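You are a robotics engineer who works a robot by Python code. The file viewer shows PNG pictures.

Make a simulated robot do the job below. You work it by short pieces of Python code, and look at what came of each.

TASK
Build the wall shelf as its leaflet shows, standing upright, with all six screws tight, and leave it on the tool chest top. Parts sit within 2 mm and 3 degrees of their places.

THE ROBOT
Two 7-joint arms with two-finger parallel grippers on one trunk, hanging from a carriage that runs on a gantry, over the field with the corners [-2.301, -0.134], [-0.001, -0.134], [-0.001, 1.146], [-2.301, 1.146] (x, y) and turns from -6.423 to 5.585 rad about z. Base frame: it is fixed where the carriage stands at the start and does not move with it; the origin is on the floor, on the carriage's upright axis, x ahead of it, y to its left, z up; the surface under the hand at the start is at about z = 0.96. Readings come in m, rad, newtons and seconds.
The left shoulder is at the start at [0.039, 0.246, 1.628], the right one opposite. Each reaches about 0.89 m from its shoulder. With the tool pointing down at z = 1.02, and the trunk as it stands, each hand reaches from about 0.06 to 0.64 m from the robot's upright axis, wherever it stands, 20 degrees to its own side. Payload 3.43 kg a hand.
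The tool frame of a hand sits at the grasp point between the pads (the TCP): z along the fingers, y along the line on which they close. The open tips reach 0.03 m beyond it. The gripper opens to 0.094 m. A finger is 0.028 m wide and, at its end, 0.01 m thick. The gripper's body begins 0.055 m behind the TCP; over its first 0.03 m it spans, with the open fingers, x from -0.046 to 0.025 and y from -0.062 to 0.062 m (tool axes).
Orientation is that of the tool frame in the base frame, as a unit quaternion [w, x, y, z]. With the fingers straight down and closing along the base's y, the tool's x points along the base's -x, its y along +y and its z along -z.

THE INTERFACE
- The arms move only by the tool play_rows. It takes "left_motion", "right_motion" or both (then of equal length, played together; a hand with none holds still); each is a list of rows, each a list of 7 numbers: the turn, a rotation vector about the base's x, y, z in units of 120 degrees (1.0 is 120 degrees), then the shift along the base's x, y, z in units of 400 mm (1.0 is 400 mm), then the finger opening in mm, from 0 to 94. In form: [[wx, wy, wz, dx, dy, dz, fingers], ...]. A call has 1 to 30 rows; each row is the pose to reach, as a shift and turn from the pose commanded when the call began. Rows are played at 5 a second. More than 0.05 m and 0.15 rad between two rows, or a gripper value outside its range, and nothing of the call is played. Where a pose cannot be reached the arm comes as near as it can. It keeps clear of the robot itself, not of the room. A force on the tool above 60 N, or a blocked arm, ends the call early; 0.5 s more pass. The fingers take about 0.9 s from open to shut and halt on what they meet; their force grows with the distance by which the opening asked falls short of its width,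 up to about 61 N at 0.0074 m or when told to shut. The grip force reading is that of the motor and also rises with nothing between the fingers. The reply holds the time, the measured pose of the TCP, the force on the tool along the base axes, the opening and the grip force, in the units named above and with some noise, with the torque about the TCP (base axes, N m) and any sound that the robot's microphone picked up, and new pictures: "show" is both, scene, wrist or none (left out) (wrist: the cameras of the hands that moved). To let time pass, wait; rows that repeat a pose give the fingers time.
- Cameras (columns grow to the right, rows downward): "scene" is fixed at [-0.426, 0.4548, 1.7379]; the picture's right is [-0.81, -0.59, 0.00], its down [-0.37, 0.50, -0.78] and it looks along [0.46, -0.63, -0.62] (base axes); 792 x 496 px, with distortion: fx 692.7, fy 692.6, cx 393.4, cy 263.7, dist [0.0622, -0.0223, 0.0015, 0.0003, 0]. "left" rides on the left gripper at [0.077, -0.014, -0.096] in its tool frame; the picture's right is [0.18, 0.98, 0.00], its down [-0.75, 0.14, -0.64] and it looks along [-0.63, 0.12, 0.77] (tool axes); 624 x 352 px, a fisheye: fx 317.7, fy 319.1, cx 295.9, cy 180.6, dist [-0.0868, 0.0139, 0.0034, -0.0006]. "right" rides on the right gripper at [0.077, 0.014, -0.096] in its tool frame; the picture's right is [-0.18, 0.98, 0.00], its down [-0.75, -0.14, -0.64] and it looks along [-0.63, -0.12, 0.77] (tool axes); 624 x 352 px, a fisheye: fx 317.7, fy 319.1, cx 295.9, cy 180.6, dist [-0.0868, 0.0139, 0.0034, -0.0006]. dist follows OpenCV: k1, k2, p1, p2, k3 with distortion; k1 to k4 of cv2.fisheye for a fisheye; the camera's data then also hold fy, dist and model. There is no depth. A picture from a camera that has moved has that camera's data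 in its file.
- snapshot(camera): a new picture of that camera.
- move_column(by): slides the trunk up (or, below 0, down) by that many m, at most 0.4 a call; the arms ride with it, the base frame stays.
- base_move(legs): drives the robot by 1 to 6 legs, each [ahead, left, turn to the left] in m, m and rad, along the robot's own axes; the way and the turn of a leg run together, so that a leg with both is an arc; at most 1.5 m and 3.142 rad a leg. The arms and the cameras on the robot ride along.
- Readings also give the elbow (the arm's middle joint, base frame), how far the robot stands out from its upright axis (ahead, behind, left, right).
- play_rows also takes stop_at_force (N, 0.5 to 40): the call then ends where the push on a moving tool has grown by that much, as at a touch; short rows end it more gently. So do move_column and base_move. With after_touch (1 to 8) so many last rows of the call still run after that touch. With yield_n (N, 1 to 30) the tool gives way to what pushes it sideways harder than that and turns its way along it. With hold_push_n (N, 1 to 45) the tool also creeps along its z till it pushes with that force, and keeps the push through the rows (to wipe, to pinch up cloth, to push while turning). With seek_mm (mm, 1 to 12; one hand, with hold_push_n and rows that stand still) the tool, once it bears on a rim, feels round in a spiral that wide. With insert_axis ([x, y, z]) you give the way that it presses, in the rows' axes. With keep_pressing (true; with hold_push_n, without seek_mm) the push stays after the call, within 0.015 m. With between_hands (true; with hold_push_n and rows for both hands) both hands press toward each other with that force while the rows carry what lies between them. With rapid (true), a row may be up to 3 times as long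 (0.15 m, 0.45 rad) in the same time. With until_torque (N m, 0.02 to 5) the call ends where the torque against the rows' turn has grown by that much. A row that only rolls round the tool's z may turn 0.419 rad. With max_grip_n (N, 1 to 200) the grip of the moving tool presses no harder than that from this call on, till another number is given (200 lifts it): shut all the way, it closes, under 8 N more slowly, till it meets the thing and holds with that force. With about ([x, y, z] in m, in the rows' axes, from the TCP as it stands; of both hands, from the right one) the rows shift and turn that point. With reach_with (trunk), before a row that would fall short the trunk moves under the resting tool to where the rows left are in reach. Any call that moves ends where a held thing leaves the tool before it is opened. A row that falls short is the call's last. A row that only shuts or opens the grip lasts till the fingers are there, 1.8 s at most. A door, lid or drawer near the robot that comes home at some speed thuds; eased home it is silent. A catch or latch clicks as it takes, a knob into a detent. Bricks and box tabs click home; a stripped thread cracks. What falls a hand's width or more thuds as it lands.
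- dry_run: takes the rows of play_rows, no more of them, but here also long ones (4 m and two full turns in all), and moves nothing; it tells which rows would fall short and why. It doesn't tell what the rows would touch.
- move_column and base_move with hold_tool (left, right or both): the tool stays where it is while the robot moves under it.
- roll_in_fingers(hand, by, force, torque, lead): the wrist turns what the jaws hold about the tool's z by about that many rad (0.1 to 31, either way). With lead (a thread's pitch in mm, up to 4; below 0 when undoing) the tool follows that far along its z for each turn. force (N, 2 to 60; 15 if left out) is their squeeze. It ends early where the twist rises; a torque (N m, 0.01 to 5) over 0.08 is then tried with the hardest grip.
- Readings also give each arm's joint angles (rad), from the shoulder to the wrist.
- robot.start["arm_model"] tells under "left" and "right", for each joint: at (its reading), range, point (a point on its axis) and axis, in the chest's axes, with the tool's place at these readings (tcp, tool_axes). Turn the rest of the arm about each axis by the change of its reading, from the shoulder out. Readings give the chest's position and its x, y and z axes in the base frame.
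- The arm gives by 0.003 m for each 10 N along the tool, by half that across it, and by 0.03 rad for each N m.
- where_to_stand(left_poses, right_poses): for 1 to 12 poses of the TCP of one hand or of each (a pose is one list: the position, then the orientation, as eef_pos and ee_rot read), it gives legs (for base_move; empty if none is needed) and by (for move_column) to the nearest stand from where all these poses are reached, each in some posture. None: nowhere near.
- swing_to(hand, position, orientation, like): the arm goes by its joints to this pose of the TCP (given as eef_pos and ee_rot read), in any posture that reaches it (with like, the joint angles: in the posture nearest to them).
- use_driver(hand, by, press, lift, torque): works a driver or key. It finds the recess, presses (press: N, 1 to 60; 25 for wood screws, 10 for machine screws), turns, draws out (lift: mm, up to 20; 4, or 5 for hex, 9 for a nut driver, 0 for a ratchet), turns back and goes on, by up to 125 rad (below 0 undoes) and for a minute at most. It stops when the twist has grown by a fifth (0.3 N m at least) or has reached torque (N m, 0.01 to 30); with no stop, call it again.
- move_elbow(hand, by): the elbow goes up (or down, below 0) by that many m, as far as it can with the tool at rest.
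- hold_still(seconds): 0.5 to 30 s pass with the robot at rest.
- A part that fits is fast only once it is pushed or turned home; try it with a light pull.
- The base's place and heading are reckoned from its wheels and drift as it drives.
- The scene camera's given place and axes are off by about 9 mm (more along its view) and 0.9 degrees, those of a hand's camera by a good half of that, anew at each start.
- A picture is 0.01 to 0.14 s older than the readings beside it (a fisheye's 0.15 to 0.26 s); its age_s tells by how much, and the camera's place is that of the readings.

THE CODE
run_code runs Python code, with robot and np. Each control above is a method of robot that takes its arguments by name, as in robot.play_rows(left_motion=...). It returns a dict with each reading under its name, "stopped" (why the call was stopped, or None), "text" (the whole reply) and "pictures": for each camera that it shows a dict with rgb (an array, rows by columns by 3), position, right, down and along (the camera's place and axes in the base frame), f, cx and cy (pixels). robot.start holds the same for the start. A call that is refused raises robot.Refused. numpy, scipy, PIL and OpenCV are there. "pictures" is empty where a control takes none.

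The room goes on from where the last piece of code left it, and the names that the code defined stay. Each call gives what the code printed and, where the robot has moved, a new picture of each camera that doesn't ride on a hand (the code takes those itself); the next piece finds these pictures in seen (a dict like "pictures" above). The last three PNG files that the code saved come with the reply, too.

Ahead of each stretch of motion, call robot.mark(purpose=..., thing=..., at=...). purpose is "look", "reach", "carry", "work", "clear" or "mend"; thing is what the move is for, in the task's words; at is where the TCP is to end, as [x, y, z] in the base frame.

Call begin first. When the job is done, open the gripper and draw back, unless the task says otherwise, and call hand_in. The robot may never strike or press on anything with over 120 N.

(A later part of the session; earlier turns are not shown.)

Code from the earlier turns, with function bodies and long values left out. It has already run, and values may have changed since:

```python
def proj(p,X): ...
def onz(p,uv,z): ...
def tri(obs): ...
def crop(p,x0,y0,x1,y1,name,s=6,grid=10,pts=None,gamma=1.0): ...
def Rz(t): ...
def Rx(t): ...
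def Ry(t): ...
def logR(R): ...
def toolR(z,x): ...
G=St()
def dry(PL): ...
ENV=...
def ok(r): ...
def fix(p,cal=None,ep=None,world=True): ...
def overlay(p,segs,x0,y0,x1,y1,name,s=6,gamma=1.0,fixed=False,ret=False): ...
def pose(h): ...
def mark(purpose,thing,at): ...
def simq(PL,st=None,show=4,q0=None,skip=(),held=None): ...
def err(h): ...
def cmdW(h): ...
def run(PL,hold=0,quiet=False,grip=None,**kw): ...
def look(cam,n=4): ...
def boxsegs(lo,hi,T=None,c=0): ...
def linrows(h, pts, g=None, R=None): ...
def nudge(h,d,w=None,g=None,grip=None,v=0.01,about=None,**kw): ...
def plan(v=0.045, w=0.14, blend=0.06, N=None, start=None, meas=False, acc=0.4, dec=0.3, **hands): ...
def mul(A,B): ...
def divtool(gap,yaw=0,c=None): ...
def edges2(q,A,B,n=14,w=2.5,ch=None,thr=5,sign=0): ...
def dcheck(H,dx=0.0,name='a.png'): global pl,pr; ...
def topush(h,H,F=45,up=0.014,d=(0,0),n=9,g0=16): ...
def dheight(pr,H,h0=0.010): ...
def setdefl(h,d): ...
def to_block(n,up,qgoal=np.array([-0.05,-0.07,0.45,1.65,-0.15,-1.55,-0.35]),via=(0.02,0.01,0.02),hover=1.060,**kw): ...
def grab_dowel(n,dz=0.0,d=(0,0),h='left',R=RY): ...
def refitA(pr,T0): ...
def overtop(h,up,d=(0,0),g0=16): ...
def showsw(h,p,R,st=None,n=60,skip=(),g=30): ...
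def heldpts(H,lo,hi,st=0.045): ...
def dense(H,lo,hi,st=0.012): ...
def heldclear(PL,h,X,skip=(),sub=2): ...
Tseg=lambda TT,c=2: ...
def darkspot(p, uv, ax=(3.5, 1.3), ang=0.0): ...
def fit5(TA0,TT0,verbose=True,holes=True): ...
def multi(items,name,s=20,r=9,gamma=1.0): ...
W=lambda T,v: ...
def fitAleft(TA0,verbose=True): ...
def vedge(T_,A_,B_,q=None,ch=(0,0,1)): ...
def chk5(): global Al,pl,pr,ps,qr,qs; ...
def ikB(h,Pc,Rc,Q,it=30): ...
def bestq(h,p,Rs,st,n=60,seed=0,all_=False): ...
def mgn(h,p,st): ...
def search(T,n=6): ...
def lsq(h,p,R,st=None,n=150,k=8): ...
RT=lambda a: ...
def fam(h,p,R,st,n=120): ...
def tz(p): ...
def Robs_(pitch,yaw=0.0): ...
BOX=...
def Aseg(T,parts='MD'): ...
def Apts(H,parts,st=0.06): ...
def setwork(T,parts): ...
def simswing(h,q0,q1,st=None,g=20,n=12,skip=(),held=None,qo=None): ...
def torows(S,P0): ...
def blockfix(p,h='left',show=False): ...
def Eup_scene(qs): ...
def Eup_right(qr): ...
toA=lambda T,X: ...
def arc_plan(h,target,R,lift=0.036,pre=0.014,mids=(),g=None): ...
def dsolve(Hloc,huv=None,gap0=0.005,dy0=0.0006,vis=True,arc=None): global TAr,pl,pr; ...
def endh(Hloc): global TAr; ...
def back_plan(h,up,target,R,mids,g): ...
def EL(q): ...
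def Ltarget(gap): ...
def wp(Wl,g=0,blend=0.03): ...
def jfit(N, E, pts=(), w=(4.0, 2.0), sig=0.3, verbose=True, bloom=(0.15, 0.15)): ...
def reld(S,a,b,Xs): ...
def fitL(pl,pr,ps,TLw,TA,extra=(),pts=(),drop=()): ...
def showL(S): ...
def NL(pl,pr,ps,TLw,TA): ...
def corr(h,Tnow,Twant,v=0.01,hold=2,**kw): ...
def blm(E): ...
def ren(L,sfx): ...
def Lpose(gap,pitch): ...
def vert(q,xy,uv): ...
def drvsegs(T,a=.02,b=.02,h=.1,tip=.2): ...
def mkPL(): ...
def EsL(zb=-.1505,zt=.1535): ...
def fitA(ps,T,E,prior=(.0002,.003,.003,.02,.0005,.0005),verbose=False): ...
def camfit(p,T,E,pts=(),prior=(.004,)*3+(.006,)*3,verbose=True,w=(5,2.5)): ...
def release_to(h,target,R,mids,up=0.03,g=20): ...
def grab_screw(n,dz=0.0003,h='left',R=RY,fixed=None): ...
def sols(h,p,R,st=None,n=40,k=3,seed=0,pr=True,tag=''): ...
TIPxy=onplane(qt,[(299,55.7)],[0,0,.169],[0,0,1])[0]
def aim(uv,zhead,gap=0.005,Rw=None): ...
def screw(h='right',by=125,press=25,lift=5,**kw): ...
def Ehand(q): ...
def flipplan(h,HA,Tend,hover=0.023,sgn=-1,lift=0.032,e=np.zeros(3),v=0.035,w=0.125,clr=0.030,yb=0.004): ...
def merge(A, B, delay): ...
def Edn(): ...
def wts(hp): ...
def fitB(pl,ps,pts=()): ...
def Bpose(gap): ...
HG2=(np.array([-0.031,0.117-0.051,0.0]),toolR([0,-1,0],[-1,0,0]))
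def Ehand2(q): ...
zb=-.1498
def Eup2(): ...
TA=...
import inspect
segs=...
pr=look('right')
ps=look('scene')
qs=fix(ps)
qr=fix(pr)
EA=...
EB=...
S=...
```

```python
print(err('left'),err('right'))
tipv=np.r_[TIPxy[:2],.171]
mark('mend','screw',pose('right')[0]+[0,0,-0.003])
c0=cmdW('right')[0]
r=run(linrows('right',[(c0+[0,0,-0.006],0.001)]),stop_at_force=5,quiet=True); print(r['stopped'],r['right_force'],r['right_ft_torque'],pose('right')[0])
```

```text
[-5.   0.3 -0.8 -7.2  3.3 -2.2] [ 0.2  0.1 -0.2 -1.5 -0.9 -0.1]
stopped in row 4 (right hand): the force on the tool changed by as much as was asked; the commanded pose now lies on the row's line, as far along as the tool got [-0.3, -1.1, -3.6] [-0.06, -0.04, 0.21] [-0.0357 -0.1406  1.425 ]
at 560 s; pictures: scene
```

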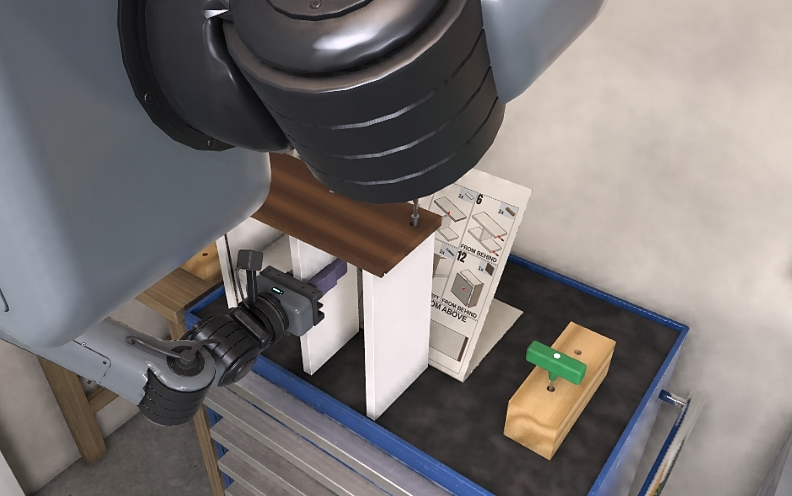

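```python
print(r['left_force'],r['left_ft_torque'],err('left'))
def rollR(a,dz=0.0):
    r=ok(nudge('right',[0,0,dz],w=np.array([0,0,a]),about=tipv,hold=2,quiet=True))
    print('roll',a,'F',r.get('right_mean force'),'T',r['right_ft_torque'],'| left',r['left_force'],r['left_ft_torque'],'err',err('right'),r.get('heard'))
    return r
r=rollR(0.12,-0.0005)
pr=look('right'); crop(pr,275,35,325,85,'a.png',s=12,grid=5,gamma=0.8); ps=look('scene'); crop(ps,395,200,445,250,'b.png',s=12,grid=10,gamma=0.8)
```

```text
[0.6, 0.0, 0.5] [0.33, -0.01, -0.16] [-5.3  0.4 -1.2 -9.1  2.3 -4.5]
roll 0.12 F [0.79, -1.03, -1.93] T [-0.16, -0.12, -0.21] | left [-0.5, 0.9, 1.2] [0.2, -0.04, -0.16] err [-0.1 -0.  -0.   2.1  1.  -7.6] None
at 561 s; pictures: scene, a.png, b.png
```

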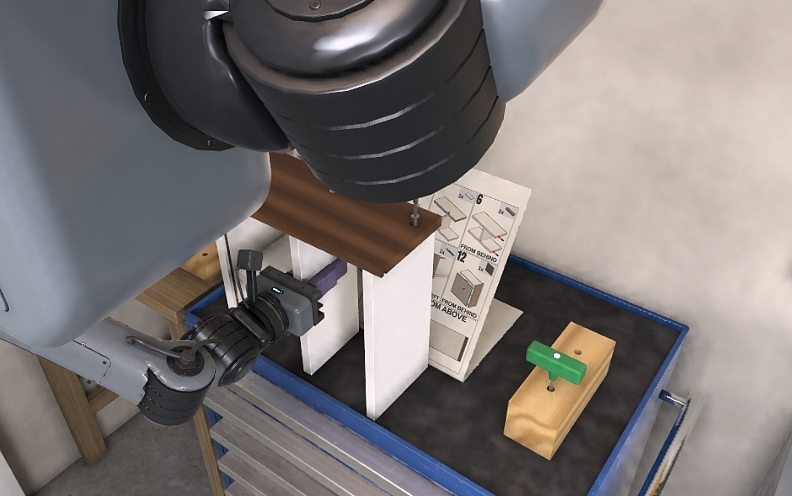

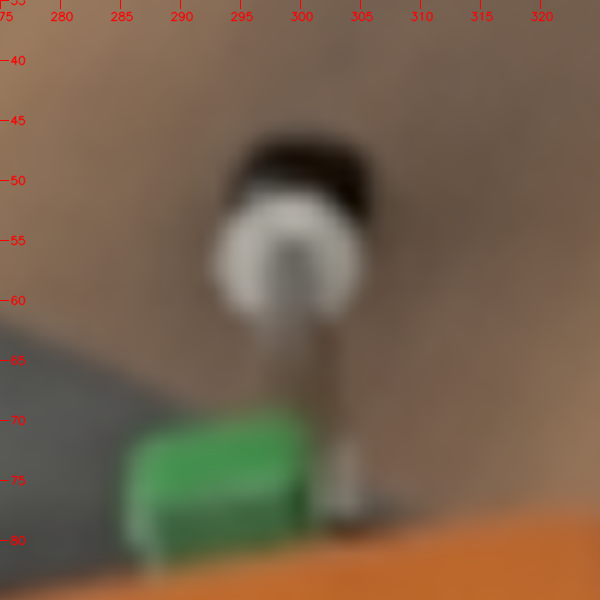

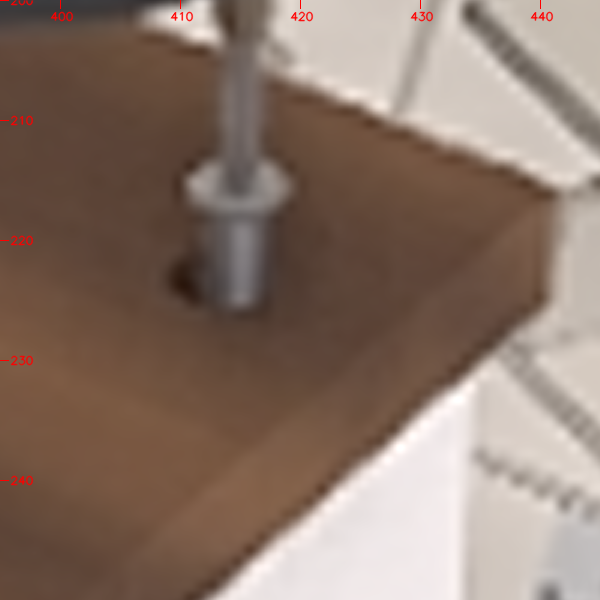

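```python
r=rollR(0.25)
pr=look('right'); crop(pr,275,35,325,85,'a.png',s=12,grid=5,gamma=0.8); ps=look('scene'); crop(ps,395,200,445,250,'b.png',s=12,grid=10,gamma=0.8); print(r['text'][r['text'].find('right_joint'):])
```

```text
roll 0.25 F [1.25, -1.99, -0.64] T [-0.3, -0.21, -0.82] | left [-0.9, 4.1, 0.4] [-0.36, -0.01, 0.56] err [  0.6  -0.2  -0.2  -6.3  -0.1 -29.9] None
right_joint angles: [2.117, 0.278, -1.997, 1.984, -1.133, 0.384, -2.321]
right_elbow: [-0.3012, -0.0807, 1.79]
right joints allow a turn about the tool's z of: [5.411, -0.698]
trunk travel left (down, up): [-0.781, 0.0]
robot x, y, heading: [-0.0066, 0.2681, -1.516]
stands out: [0.457, 0.094, 0.376, 0.381]
chest position: [-0.0064, 0.267, 1.6282]
chest axes: [[0.0555, -0.9985, -0.0001], [0.9985, 0.0555, 0.0], [0.0, -0.0001, 1.0]]
stops so far: 1
at 562 s; pictures: scene, a.png, b.png
```

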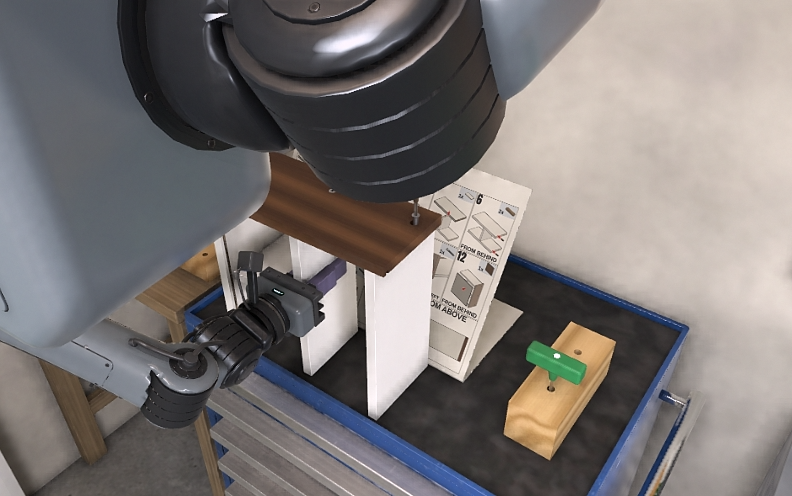

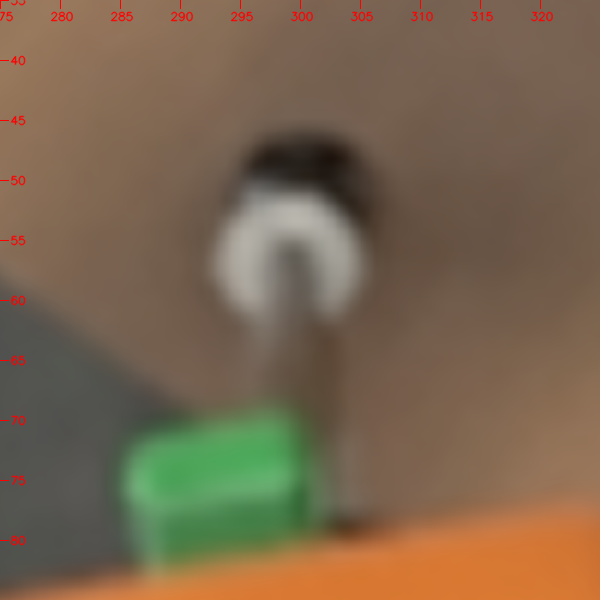

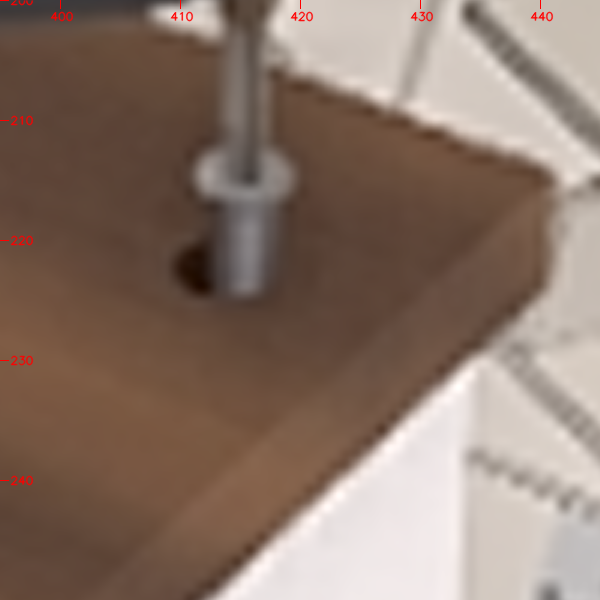

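```python
def rollR(a,dz=0.0):
    p0,R0=cmdW('right'); n=int(np.ceil(abs(a)/0.1)); S=[]
    for t in np.linspace(0,1,n+1)[1:]:
        R=Rz(a*t)@R0; S.append((p0+(R0-R)@tipv+[0,0,dz*t],R,G.grip['right']))
    r=ok(run({'right':((p0,R0,G.grip['right']),S)},hold=2,quiet=True))
    print('roll',a,'F',r.get('right_mean force'),'T',r['right_ft_torque'],'| left',r['left_force'],r['left_ft_torque'],'err',err('right'),r.get('heard'),r['right_joint angles'])
    return r
r=rollR(0.5,0.0002)
pr=look('right'); crop(pr,275,35,325,85,'a.png',s=12,grid=5,gamma=0.8); ps=look('scene'); crop(ps,395,200,445,250,'b.png',s=12,grid=10,gamma=0.8)
```

```text
roll 0.5 F [1.12, -1.93, 0.57] T [-0.29, -0.13, -0.48] | left [-0.8, 2.3, 0.7] [-0.22, 0.04, 0.45] err [  0.3  -0.2   0.4  -3.5   3.7 -18.2] None [2.157, 0.258, -2.039, 1.995, -1.086, 0.398, -2.81]
at 564 s; pictures: scene, a.png, b.png
```

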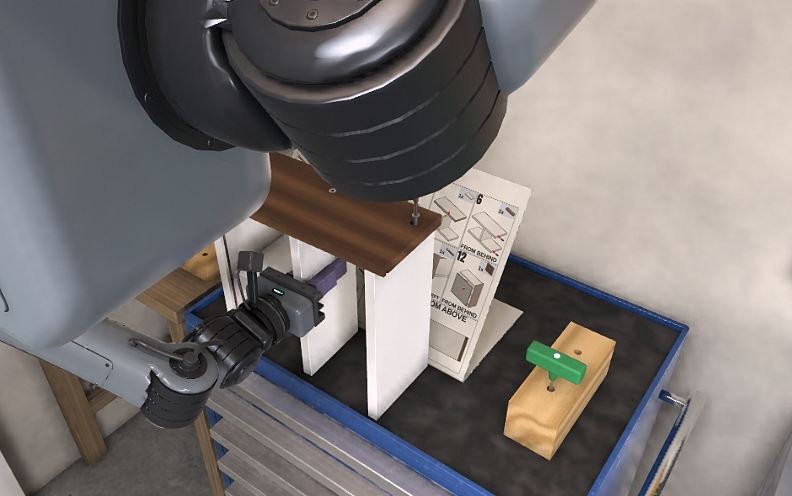

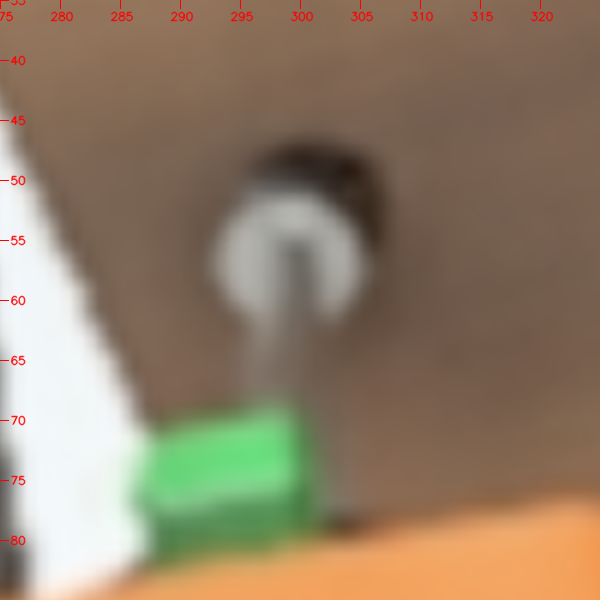

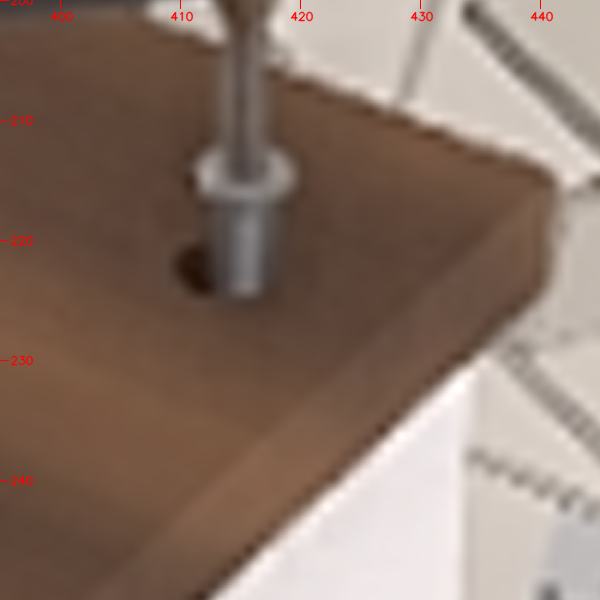

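```python
def measB(ps,pr_=None):
    S=jfit({'s':dict(q=fix(ps),prior=(1e-5,)*6),'A':dict(T=TA,prior=(.0002,.003,.003,.03,.002,.002),about=(0,.06,0)),'B':dict(T=TA,prior=(.0002,.003,.003,.05,.002,.002),about=(0,.09,-.13))},EA+EB,w=(4,2))
    reld(S,'B','A',[(-.135,.09,-.13),(-.135,.0345,-.13),(-.135,0,-.13),(-.135,.13,-.13)]); return S
S=measB(ps)
qs=fix(ps); qr=fix(pr)
Hh=tri([(qs,(415.4,214.6)),(qr,(298.9,56.3))]); Ho=tri([(qs,(413.2,222.2)),(qr,(301.2,52.6))]); print(Hh,Ho)
print('hole in A',toA(S['A'],onz(qs,[(413.2,222.2)],1.2438)),'shank base in A',toA(S['A'],onz(qs,[(415.3,222.5)],1.2438)), 'in B',toA(S['B'],onz(qs,[(415.3,222.5)],1.2438)))
pl=look('left'); crop(pl,400,0,624,260,'c.png',s=4,grid=20)
```

```text
s [ 0.  0.  0. -0. -0.  0.]
A [  0.05   1.33  -1.41 -16.43  -0.58  -1.44]
B [ 0.   -1.92 -1.84  5.47  0.16  0.05]
bloom 0.02 [(14, 0.03, 0.1), (14, -0.13, 0.08), (13, -0.01, 0.19), (14, 0.03, 0.1), (6, -0.15, 0.05), (14, 0.05, 0.08), (14, -0.01, 0.13), (14, 0.03, 0.08), (14, -0.03, 0.2), (14, -0.04, 0.06)]
rel (mm, part axes)
 [[-0.16 -1.32  0.13]
 [-0.08 -1.31 -1.09]
 [-0.03 -1.3  -1.84]
 [-0.22 -1.33  1.01]] sd [[0.37, 0.82, 0.62], [0.38, 0.82, 0.56], [0.43, 0.82, 0.56], [0.41, 0.82, 0.71]] rot [21.9  0.7  1.5]
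(array([-0.0389, -0.1399,  1.2565]), [array([ 0.1, -0. ]), array([ 0. , -0.1])]) (array([-0.0367, -0.1403,  1.2442]), [array([ 0.6, -0.2]), array([ 0.4, -0.8])])
hole in A [[-0.1501  0.0354 -0.1297]] shank base in A [[-0.1501  0.0345 -0.1322]] in B [[-0.15    0.0358 -0.1312]]
at 564 s; pictures: c.png
```

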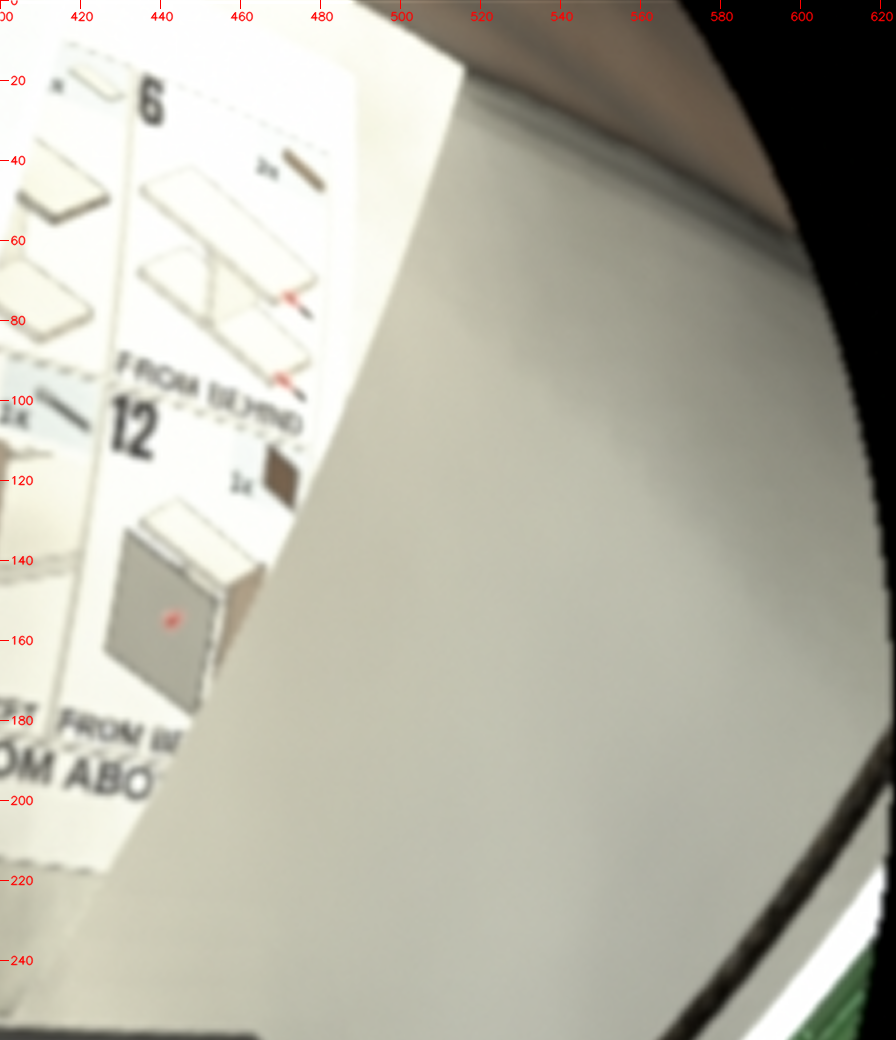

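```python
def pushR(F,dz=0.0):
    r=ok(nudge('right',[0.00015*F,0,dz],w=np.array([0,-0.03*0.171*F,0]),hold=3,quiet=True))
    print('push',F,'F',r.get('right_mean force'),'T',r['right_ft_torque'],'| left',r['left_force'],r['left_ft_torque'],'tilt',(pose('right')[1][:2,2]*1000).round(1),r.get('heard'))
    return r
def peek():
    global pr,ps
    pr=look('right'); crop(pr,275,35,325,85,'a.png',s=12,grid=5,gamma=0.8); ps=look('scene'); crop(ps,395,200,445,250,'b.png',s=12,grid=10,gamma=0.8)
mark('mend','bottom board',pose('right')[0]+[0.002,0,0])
r=pushR(8); peek(); S=measB(ps)
```

```text
push 8 F [-4.05, -1.85, 1.26] T [-0.35, 0.61, -0.48] | left [0.9, 3.2, 0.1] [-0.18, 0.0, 0.47] tilt [-6.7 -4.5] None
s [ 0.  0.  0. -0. -0.  0.]
A [  0.05   1.26  -1.07 -15.67  -0.35  -2.04]
B [ 0.   -1.78 -1.69  4.48  0.67 -0.23]
bloom 0.05 [(14, 0.02, 0.1), (14, -0.17, 0.07), (14, -0.01, 0.43), (14, 0.03, 0.07), (6, -0.12, 0.07), (14, 0.07, 0.07), (14, 0.0, 0.15), (14, 0.08, 0.08), (14, -0.08, 0.17), (14, -0.03, 0.05)]
rel (mm, part axes)
 [[-0.15 -1.23 -0.04]
 [-0.05 -1.22 -1.16]
 [ 0.02 -1.22 -1.86]
 [-0.22 -1.24  0.76]] sd [[0.37, 0.84, 0.64], [0.38, 0.84, 0.58], [0.43, 0.84, 0.58], [0.41, 0.84, 0.72]] rot [20.2  1.   1.8]
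at 565 s; pictures: scene, a.png, b.png
```

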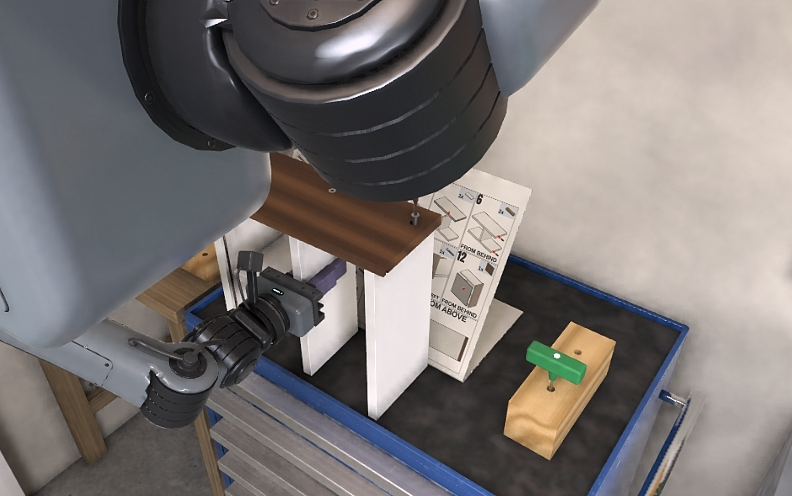

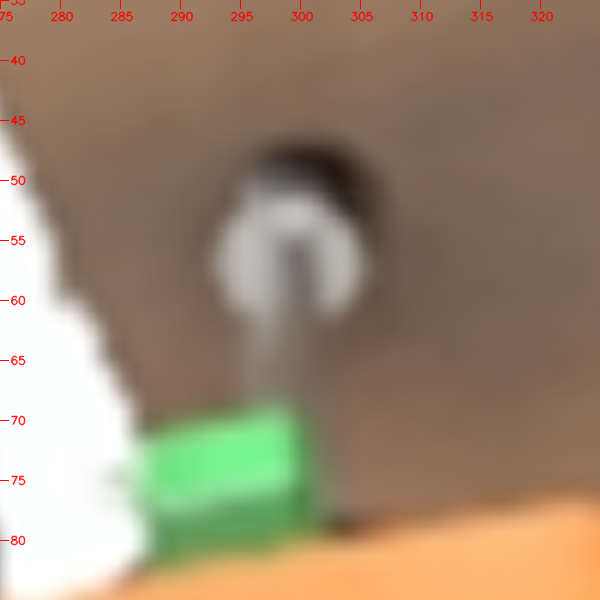

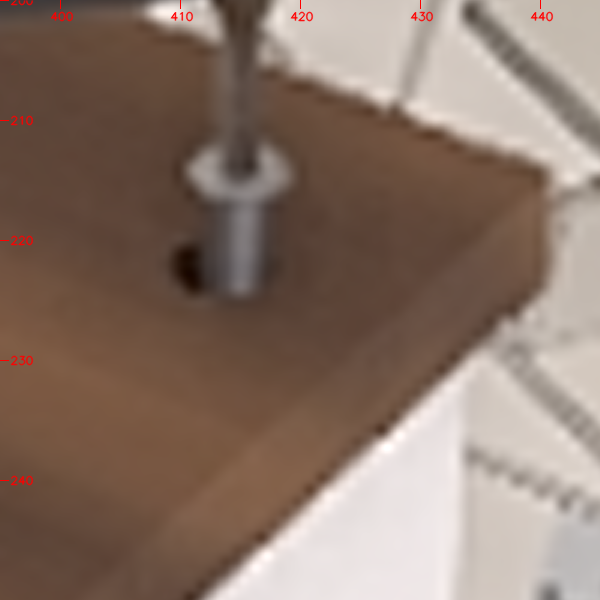

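```python
r=pushR(9); peek(); S=measB(ps)
```

```text
push 9 F [-6.64, -1.66, 1.95] T [-0.24, 1.04, -0.06] | left [4.6, 2.3, 1.2] [0.16, -0.01, 0.31] tilt [24.3 -1.4] None
s [ 0. -0.  0. -0. -0. -0.]
A [ 0.04  1.02  0.17 -7.64 -0.28 -1.85]
B [  0.    -0.85  -0.5  -50.98   1.42  -0.59]
bloom 0.05 [(14, 0.03, 0.09), (14, -0.18, 0.07), (14, -0.01, 0.4), (14, 0.03, 0.08), (6, -0.11, 0.07), (14, 0.08, 0.07), (14, -0.02, 0.12), (13, 0.13, 0.18), (14, -0.07, 0.11), (14, -0.03, 0.07)]
rel (mm, part axes)
 [[-0.13 -1.03 -0.22]
 [-0.06 -0.98  2.18]
 [-0.01 -0.95  3.67]
 [-0.18 -1.07 -1.96]] sd [[0.36, 0.91, 0.75], [0.37, 0.91, 0.76], [0.4, 0.91, 0.8], [0.39, 0.91, 0.78]] rot [-43.3   1.7   1.3]
at 566 s; pictures: scene, a.png, b.png
```

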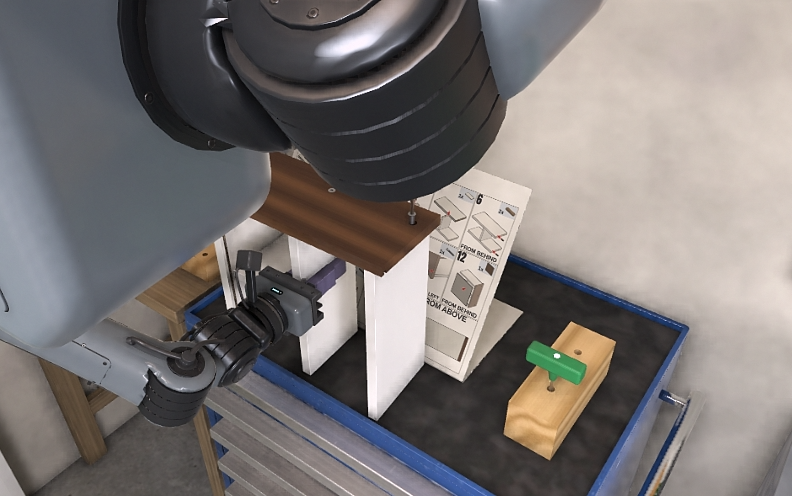

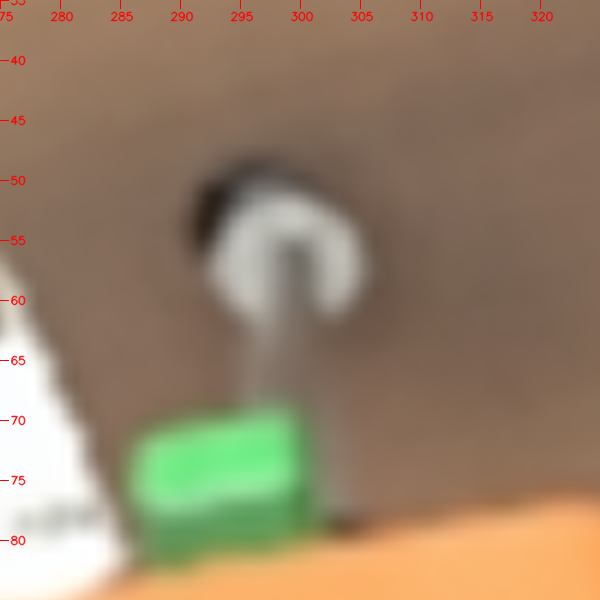

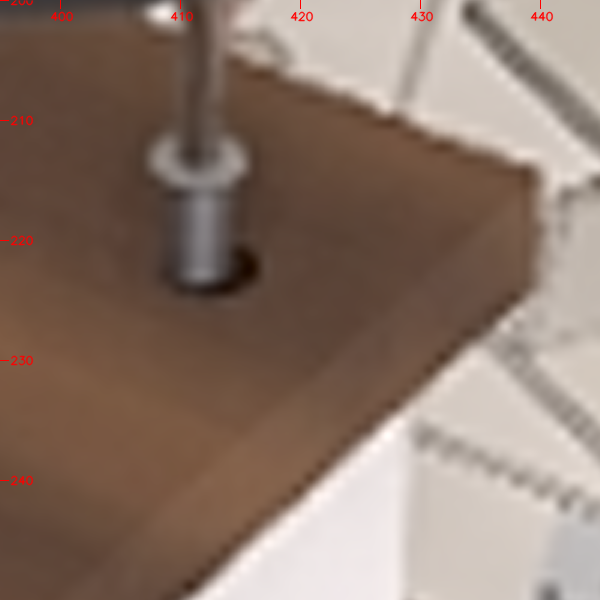

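```python
r=pushR(-10,-0.0002); peek(); S=measB(ps)
```

```text
push -10 F [-1.02, -0.81, 0.46] T [-0.02, 0.14, -0.03] | left [1.1, 1.5, 0.4] [-0.17, 0.01, 0.39] tilt [8.4 5.6] None
s [ 0.  0.  0. -0. -0.  0.]
A [ 0.05  0.5  -0.69 -4.99 -0.74 -1.6 ]
B [ -0.    -1.4   -0.43 -47.29   0.04   0.1 ]
bloom 0.07 [(14, 0.05, 0.07), (14, -0.18, 0.06), (14, -0.05, 0.24), (14, 0.01, 0.07), (6, -0.15, 0.08), (14, 0.06, 0.09), (14, -0.02, 0.1), (14, -0.03, 0.41), (14, 0.03, 0.06), (14, -0.04, 0.06)]
rel (mm, part axes)
 [[-0.19 -1.48  0.5 ]
 [-0.1  -1.43  2.85]
 [-0.04 -1.4   4.31]
 [-0.26 -1.52 -1.19]] sd [[0.36, 0.88, 0.72], [0.37, 0.88, 0.67], [0.4, 0.88, 0.67], [0.39, 0.88, 0.79]] rot [-42.3   0.7   1.7]
at 567 s; pictures: scene, a.png, b.png
```

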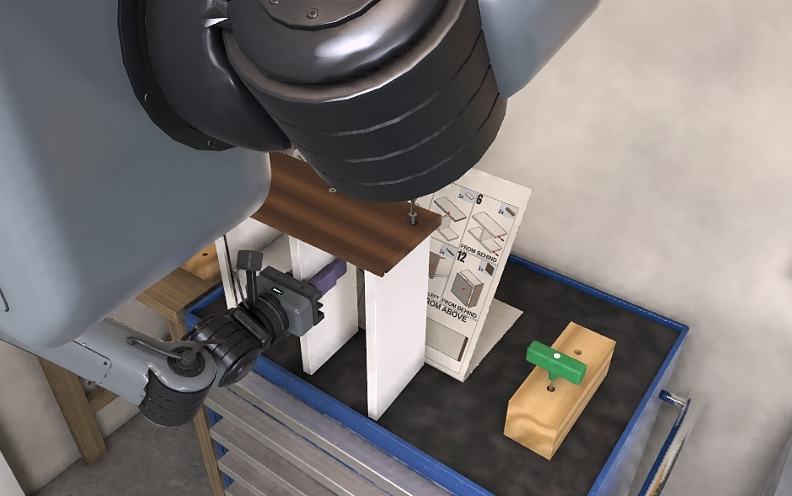

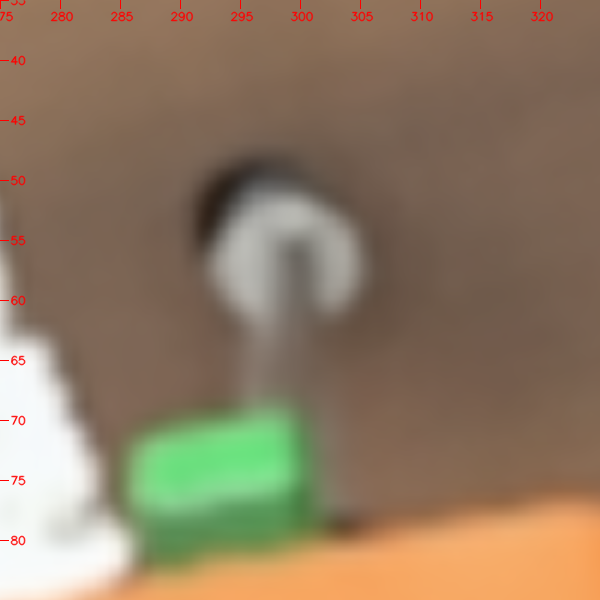

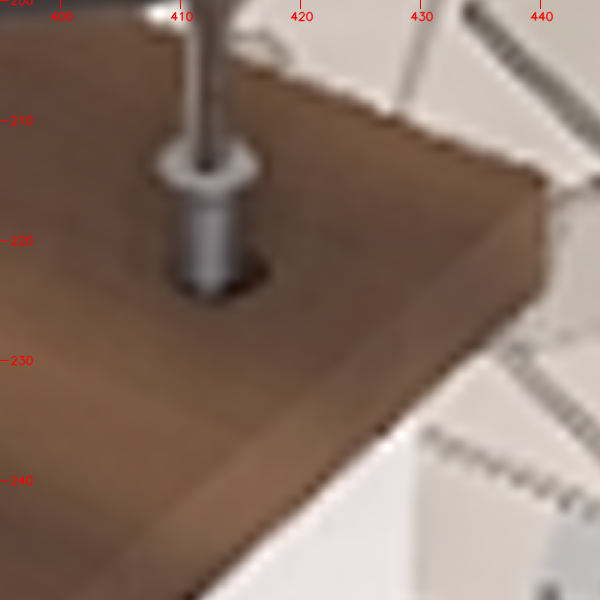

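```python
from scipy.optimize import least_squares
from scipy.ndimage import map_coordinates
def rimfit(p,uv0,z,angs,r0=0.005,sign=1,span=0.0022,freeR=False):
    q=fix(p); g=np.clip(p['rgb'],0,255).mean(2); c=onz(q,[uv0],z)[0]
    for it in range(3):
        P=[]
        for a in angs:
            d=np.array([np.cos(a),np.sin(a),0]); rs=np.linspace(r0-span,r0+span,45); uv=proj(q,c+np.outer(rs,d)); v=map_coordinates(g,[uv[:,1],uv[:,0]],order=3)
            dv=sign*(v[8:]-v[:-8]); k=np.argmax(dv); P.append((c+rs[k+4]*d,dv[k]))
        X=np.array([x[0][:2] for x in P]); wt=np.array([max(x[1],0) for x in P]); wt/=wt.max()
        f=least_squares(lambda t:np.r_[wt*(np.linalg.norm(X-t[:2],axis=1)-t[2])*1000,(t[2]-r0)*1000*(0.01 if freeR else 5)],np.r_[c[:2],r0],loss='soft_l1',f_scale=0.2,x_scale=0.001); c=np.r_[f.x[:2],z]
    return c,f.x[2],np.std(f.fun[:-1]),proj(q,np.c_[X,np.full(len(X),z)])
def offs(p,huv,zh=1.2563):
    xa=p_x=pose('right')[1][:,0]; a0=np.arctan2(xa[1],xa[0])
    H=rimfit(p,(298.9,56.3),zh,a0+np.linspace(-2.3,2.3,25),sign=-1,freeR=True)
    O=rimfit(p,huv,1.2440,a0+np.linspace(-1.5,1.5,19),sign=1)
    print('head',H[0].round(4),round(H[1]*1000,2),round(H[2],2),'hole',O[0].round(4),round(O[2],2),'offset mm',((H[0]-O[0])[:2]*1000).round(2)); crop(p,280,38,320,73,'a.png',s=16,grid=5,gamma=0.8,pts=np.vstack([H[3],O[3]])); return (H[0]-O[0])[:2]
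offs(pr,(296.8,53.8));
```

```text
head [-0.0345 -0.1394  1.2563] 5.11 0.13 hole [-0.036  -0.1391  1.244 ] 0.11 offset mm [ 1.45 -0.36]
at 567 s; pictures: a.png
```

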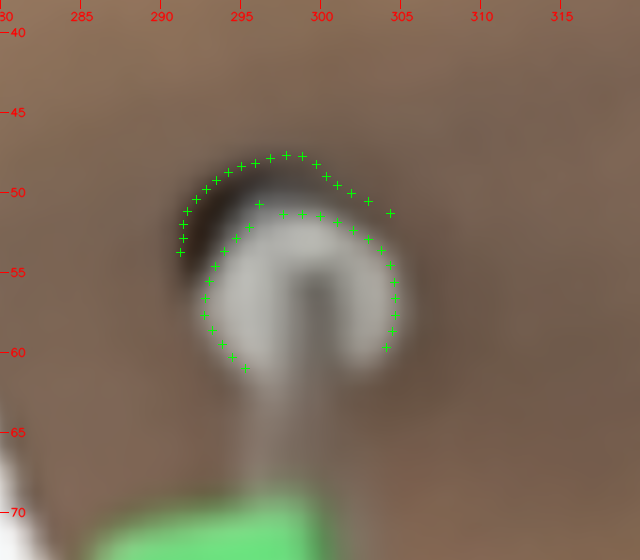

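```python
def rollR(a,dz=0.0,st=0.05):
    # roll about the driver's actual (upright) axis, keeping the commanded lean
    p0,R0=cmdW('right'); n=int(np.ceil(abs(a)/st)); S=[]
    for t in np.linspace(0,1,n+1)[1:]:
        R=R0@Rz(-a*t); S.append((p0+(R0-R)@tipv+[0,0,dz*t],R,G.grip['right']))
    r=ok(run({'right':((p0,R0,G.grip['right']),S)},hold=3,quiet=True))
    print('roll',a,'F',r.get('right_mean force'),'T',r['right_ft_torque'],'| left',r['left_force'],r['left_ft_torque'],r.get('heard'))
    return r
def meas2(huv):
    global pr,ps,S
    pr=look('right'); ps=look('scene'); crop(ps,395,200,445,250,'b.png',s=12,grid=10,gamma=0.8)
    S=jfit({'s':dict(q=fix(ps),prior=(1e-5,)*6),'A':dict(T=TA,prior=(.0002,.003,.003,.03,.002,.002),about=(0,.06,0)),'B':dict(T=TA,prior=(.0002,.003,.003,.05,.002,.002),about=(0,.09,-.13))},EA+EB,w=(4,2),verbose=False)
    print('B rot',(logR(S['A'][1].T@S['B'][1])*1000).round(1)); return offs(pr,huv)
r=rollR(-0.10); meas2((297.5,53.5));
```

```text
roll -0.1 F [-1.73, 0.25, 0.46] T [0.07, 0.28, 0.14] | left [0.8, -1.4, 0.6] [-0.08, 0.03, 0.38] None
B rot [-28.4   0.6   1.5]
head [-0.036  -0.1392  1.2563] 5.08 0.07 hole [-0.0369 -0.1386  1.244 ] 0.15 offset mm [ 0.82 -0.58]
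at 568 s; pictures: scene, b.png, a.png
```

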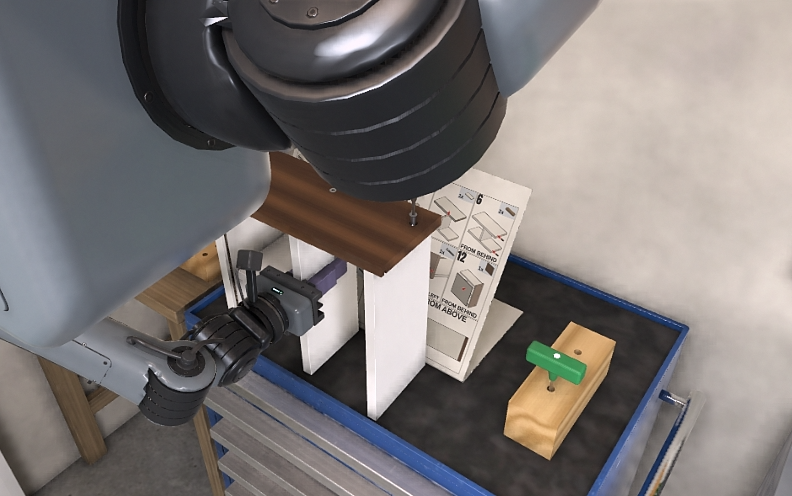

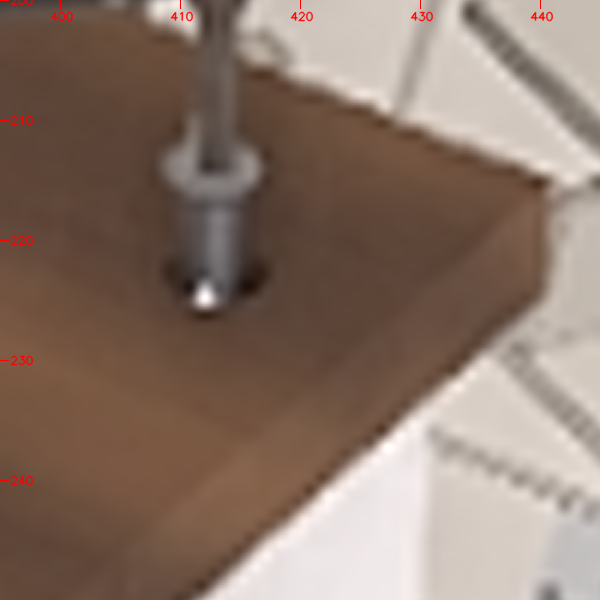

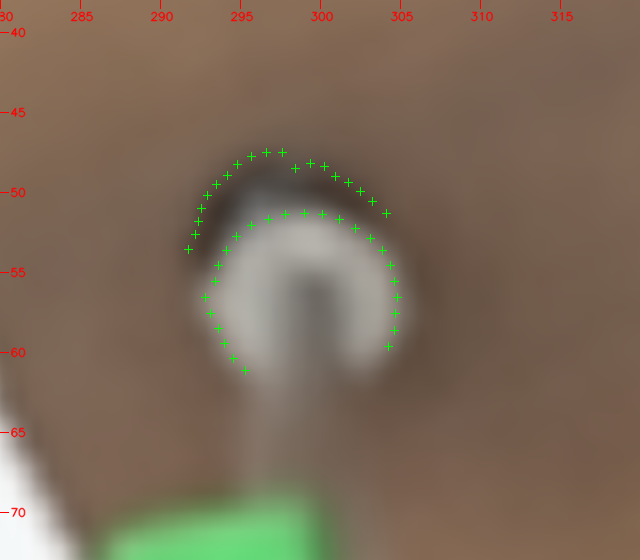

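```python
TA=S['A']; setwork(TA,'MDTLB'); ENV.pop('screw',None)
HB=(np.array([-0.031,0.080,-0.130]),HG2[1]); PB=mul(TA,HB); print(TA[0],logR(TA[1]@Ry(np.pi/2).T),PB[0])
p0,R0=cmdW('left'); e=np.array([0.003,0,0.002])
PL=plan(start={'left':(p0,R0,36.)},v=0.04,left=[(p0+[0,0.115,0],R0,36,0.025),(PB[0]+e+[0,0.10,0],PB[1],40,0.025),(PB[0]+e+[0,0.078,0],PB[1],40)])
PL={'left':((p0,R0,0.),[(p0,R0,36.)]+PL['left'][1])}
qq=simq(PL,show=1)
PL2=plan(start={'left':PL['left'][1][-1]},v=0.03,left=[(PB[0]+e,PB[1],40)]); simq(PL2,show=2,q0=qq,skip=('w_B',)); dry(PL)
```

```text
[ 0.0944 -0.1737  1.0939] [-0.0018 -0.0012  0.0062] [-0.0361 -0.0945  1.1246]
left
  0 [ 0.098 -0.108  1.128] e0.000 mg0.26 [-0.14  0.26 -1.09  1.41  1.11  0.22 -2.75] el[0.3  0.28 1.29] w_M -0.003 oth0.26 cg0.176 
  1 [ 0.098 -0.095  1.128] e0.000 mg0.25 [-0.16  0.26 -1.1   1.43  1.13  0.23 -2.75] el[0.3  0.28 1.3 ] w_M 0.005 oth0.27 cg0.175 
  2 [ 0.098 -0.066  1.128] e0.000 mg0.25 [-0.21  0.28 -1.12  1.46  1.17  0.26 -2.76] el[0.31 0.3  1.3 ] w_M 0.004 oth0.27 cg0.174 
  3 [ 0.098 -0.028  1.128] e0.000 mg0.24 [-0.27  0.3  -1.15  1.48  1.22  0.31 -2.76] el[0.31 0.32 1.3 ] w_M 0.004 oth0.29 cg0.172 
  4 [0.085 0.005 1.128] e0.000 mg0.20 [-0.33  0.27 -1.18  1.47  1.26  0.36 -2.77] el[0.3  0.34 1.31] w_M 0.030 oth0.29 cg0.169 
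  5 [0.048 0.007 1.127] e0.000 mg0.20 [-0.32  0.18 -1.2   1.4   1.27  0.38 -2.8 ] el[0.27 0.34 1.3 ] w_M 0.032 oth0.29 cg0.168 
  6 [0.01  0.006 1.127] e0.000 mg0.19 [-0.31  0.08 -1.2   1.31  1.27  0.4  -2.82] el[0.23 0.33 1.3 ] w_B 0.020 oth0.28 cg0.167 
  7 [-0.022  0.004  1.127] e0.000 mg0.18 [-0.3  -0.02 -1.2   1.22  1.28  0.43 -2.82] el[0.2  0.33 1.3 ] w_B 0.017 oth0.28 cg0.165 
  8 [-0.033 -0.009  1.127] e0.000 mg0.18 [-0.28 -0.05 -1.19  1.18  1.26  0.42 -2.83] el[0.19 0.32 1.3 ] w_B 0.008 oth0.28 cg0.166 
  9 [-0.033 -0.016  1.127] e0.000 mg0.17 [-0.27 -0.05 -1.19  1.18  1.25  0.41 -2.83] el[0.19 0.32 1.3 ] w_B 0.007 oth0.27 cg0.166 
left
  1 [-0.033 -0.049  1.127] e0.000 mg0.17 [-0.21 -0.07 -1.16  1.17  1.21  0.37 -2.83] el[0.19 0.3  1.3 ] w_L 0.075 oth0.26 cg0.169 
  3 [-0.033 -0.088  1.127] e0.000 mg0.17 [-0.14 -0.09 -1.13  1.13  1.17  0.34 -2.83] el[0.18 0.27 1.29] w_L 0.036 oth0.24 cg0.170 
  4 [-0.033 -0.094  1.127] e0.000 mg0.18 [-0.13 -0.09 -1.12  1.12  1.16  0.33 -2.83] el[0.18 0.27 1.29] w_L 0.030 oth0.24 cg0.171 
10 rows; dry: every row is in reach
at 568 s; pictures: scene
```

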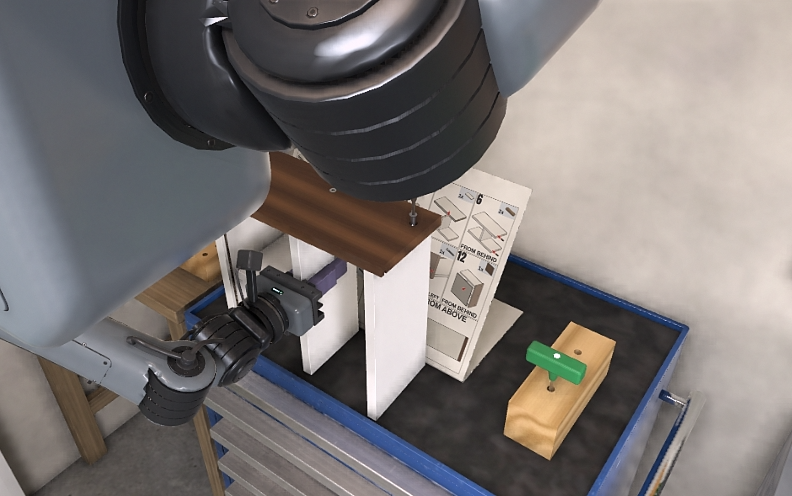

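```python
PL=plan(start={'left':(p0,R0,36.)},v=0.04,left=[(p0+[0,0.118,0],R0,36,0.025),(PB[0]+e+[0,0.104,0],PB[1],40,0.02),(PB[0]+e+[0,0.092,0],PB[1],40)])
PL={'left':((p0,R0,0.),[(p0,R0,36.)]+PL['left'][1])}
mark('mend','bottom board',PB[0]+[0,0.092,0])
r=ok(run(PL)); pl=look('left'); meas2((297.8,53.3))
def mksegs(T,parts,TB=None):
    return [(W(TB if (k=='B' and TB is not None) else T,a).ravel(),W(TB if (k=='B' and TB is not None) else T,b).ravel(),0) for k in parts for (a,b,*_) in boxsegs(*BOX[k])]
overlay(pl,mksegs(S['A'],'MDTLB',S['B']),40,0,600,300,'c.png',s=2)
```

```text
t 571.1 stopped: None
  > left joints allow a turn about the tool's z of: [0.175, -1.571]
  > stops so far: 1
  left p [-0.0392, -0.0051, 1.1263] F [-0.5, 0.3, 0.3] T [0.05, -0.01, 0.01] open 0.0404 gf 0.2 q [-0.29, -0.079, -1.178, 1.148, 1.264, 0.457, -2.815] el [0.179, 0.3212, 1.3007]
  pose left [-0.0389 -0.0037  1.1252] err [-5.8 -1.2 -1.4 -9.7  3.5 -0. ]
B rot [-26.8   0.6   1.2]
head [-0.0358 -0.1392  1.2563] 5.03 0.09 hole [-0.0365 -0.1385  1.244 ] 0.13 offset mm [ 0.71 -0.67]
at 571 s; pictures: scene, b.png, a.png, c.png
```

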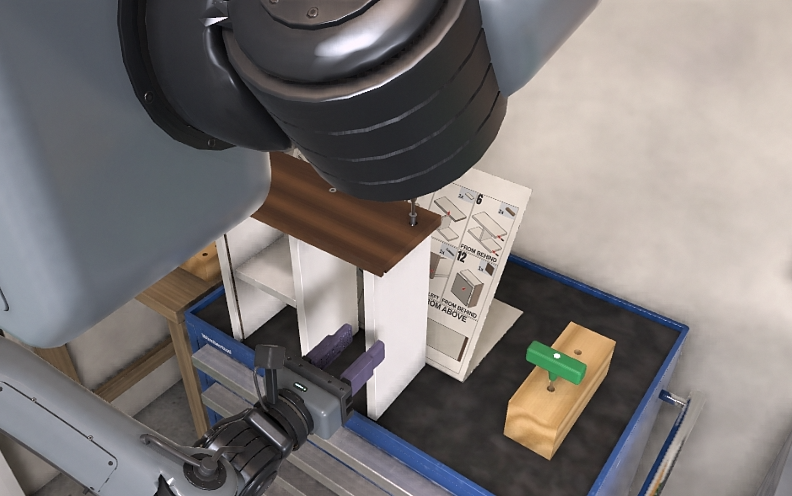

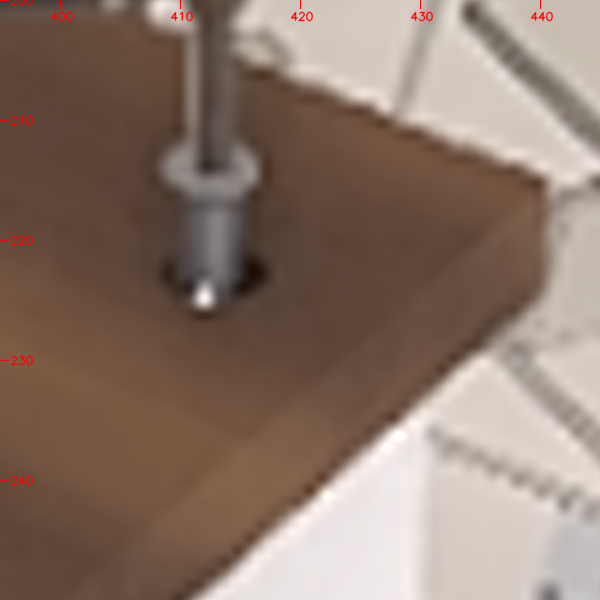

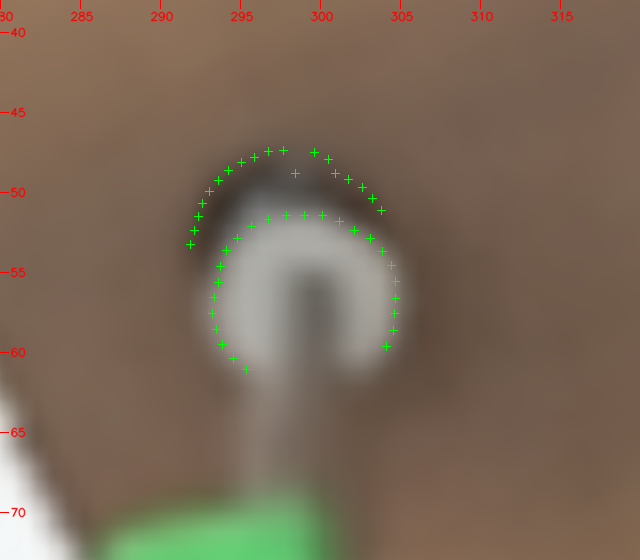

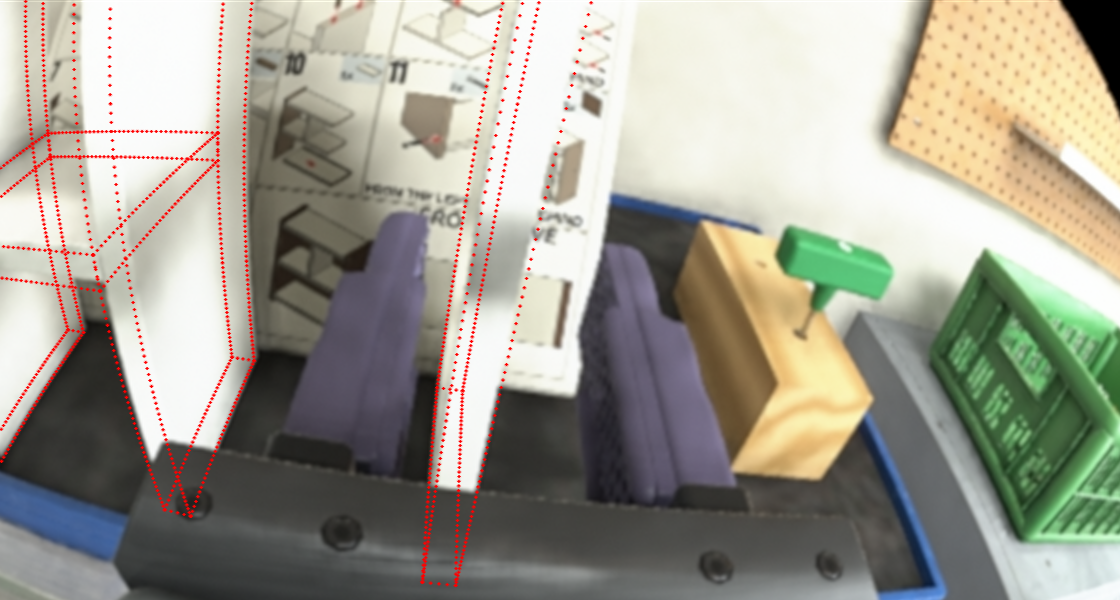

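```python
PB=mul(S['B'],HB); print(PB[0],logR(PB[1]@toolR([0,-1,0],[0,0,1]).T))
Rb=Rx(0.008)@Ry(-0.003)@Rz(0.026)@toolR([0,-1,0],[0,0,1])
PL=plan(v=0.03,left=[(PB[0]+[0.0042,0.001,0.002],Rb,36)])
mark('mend','bottom board',PB[0])
r=ok(run(PL,hold=1)); pl=look('left')
overlay(pl,mksegs(S['A'],'MDTLB',S['B']),40,0,600,300,'c.png',s=2)
```

```text
[-0.0357 -0.0954  1.1246] [-0.0018 -0.0009  0.0344]
t 572.5 stopped: None
  > left joints allow a turn about the tool's z of: [0.349, -0.698]
  > stops so far: 1
  left p [-0.0372, -0.0961, 1.1261] F [-0.1, 1.1, 0.0] T [-0.02, 0.01, -0.03] open 0.0362 gf 0.1 q [-0.138, -0.12, -1.1, 1.096, 1.161, 0.353, -2.829] el [0.1683, 0.2701, 1.2976]
  pose left [-0.0372 -0.0944  1.1258] err [ -5.7  -0.   -0.8 -11.8   4.6  -5.7]
at 572 s; pictures: scene, c.png
```

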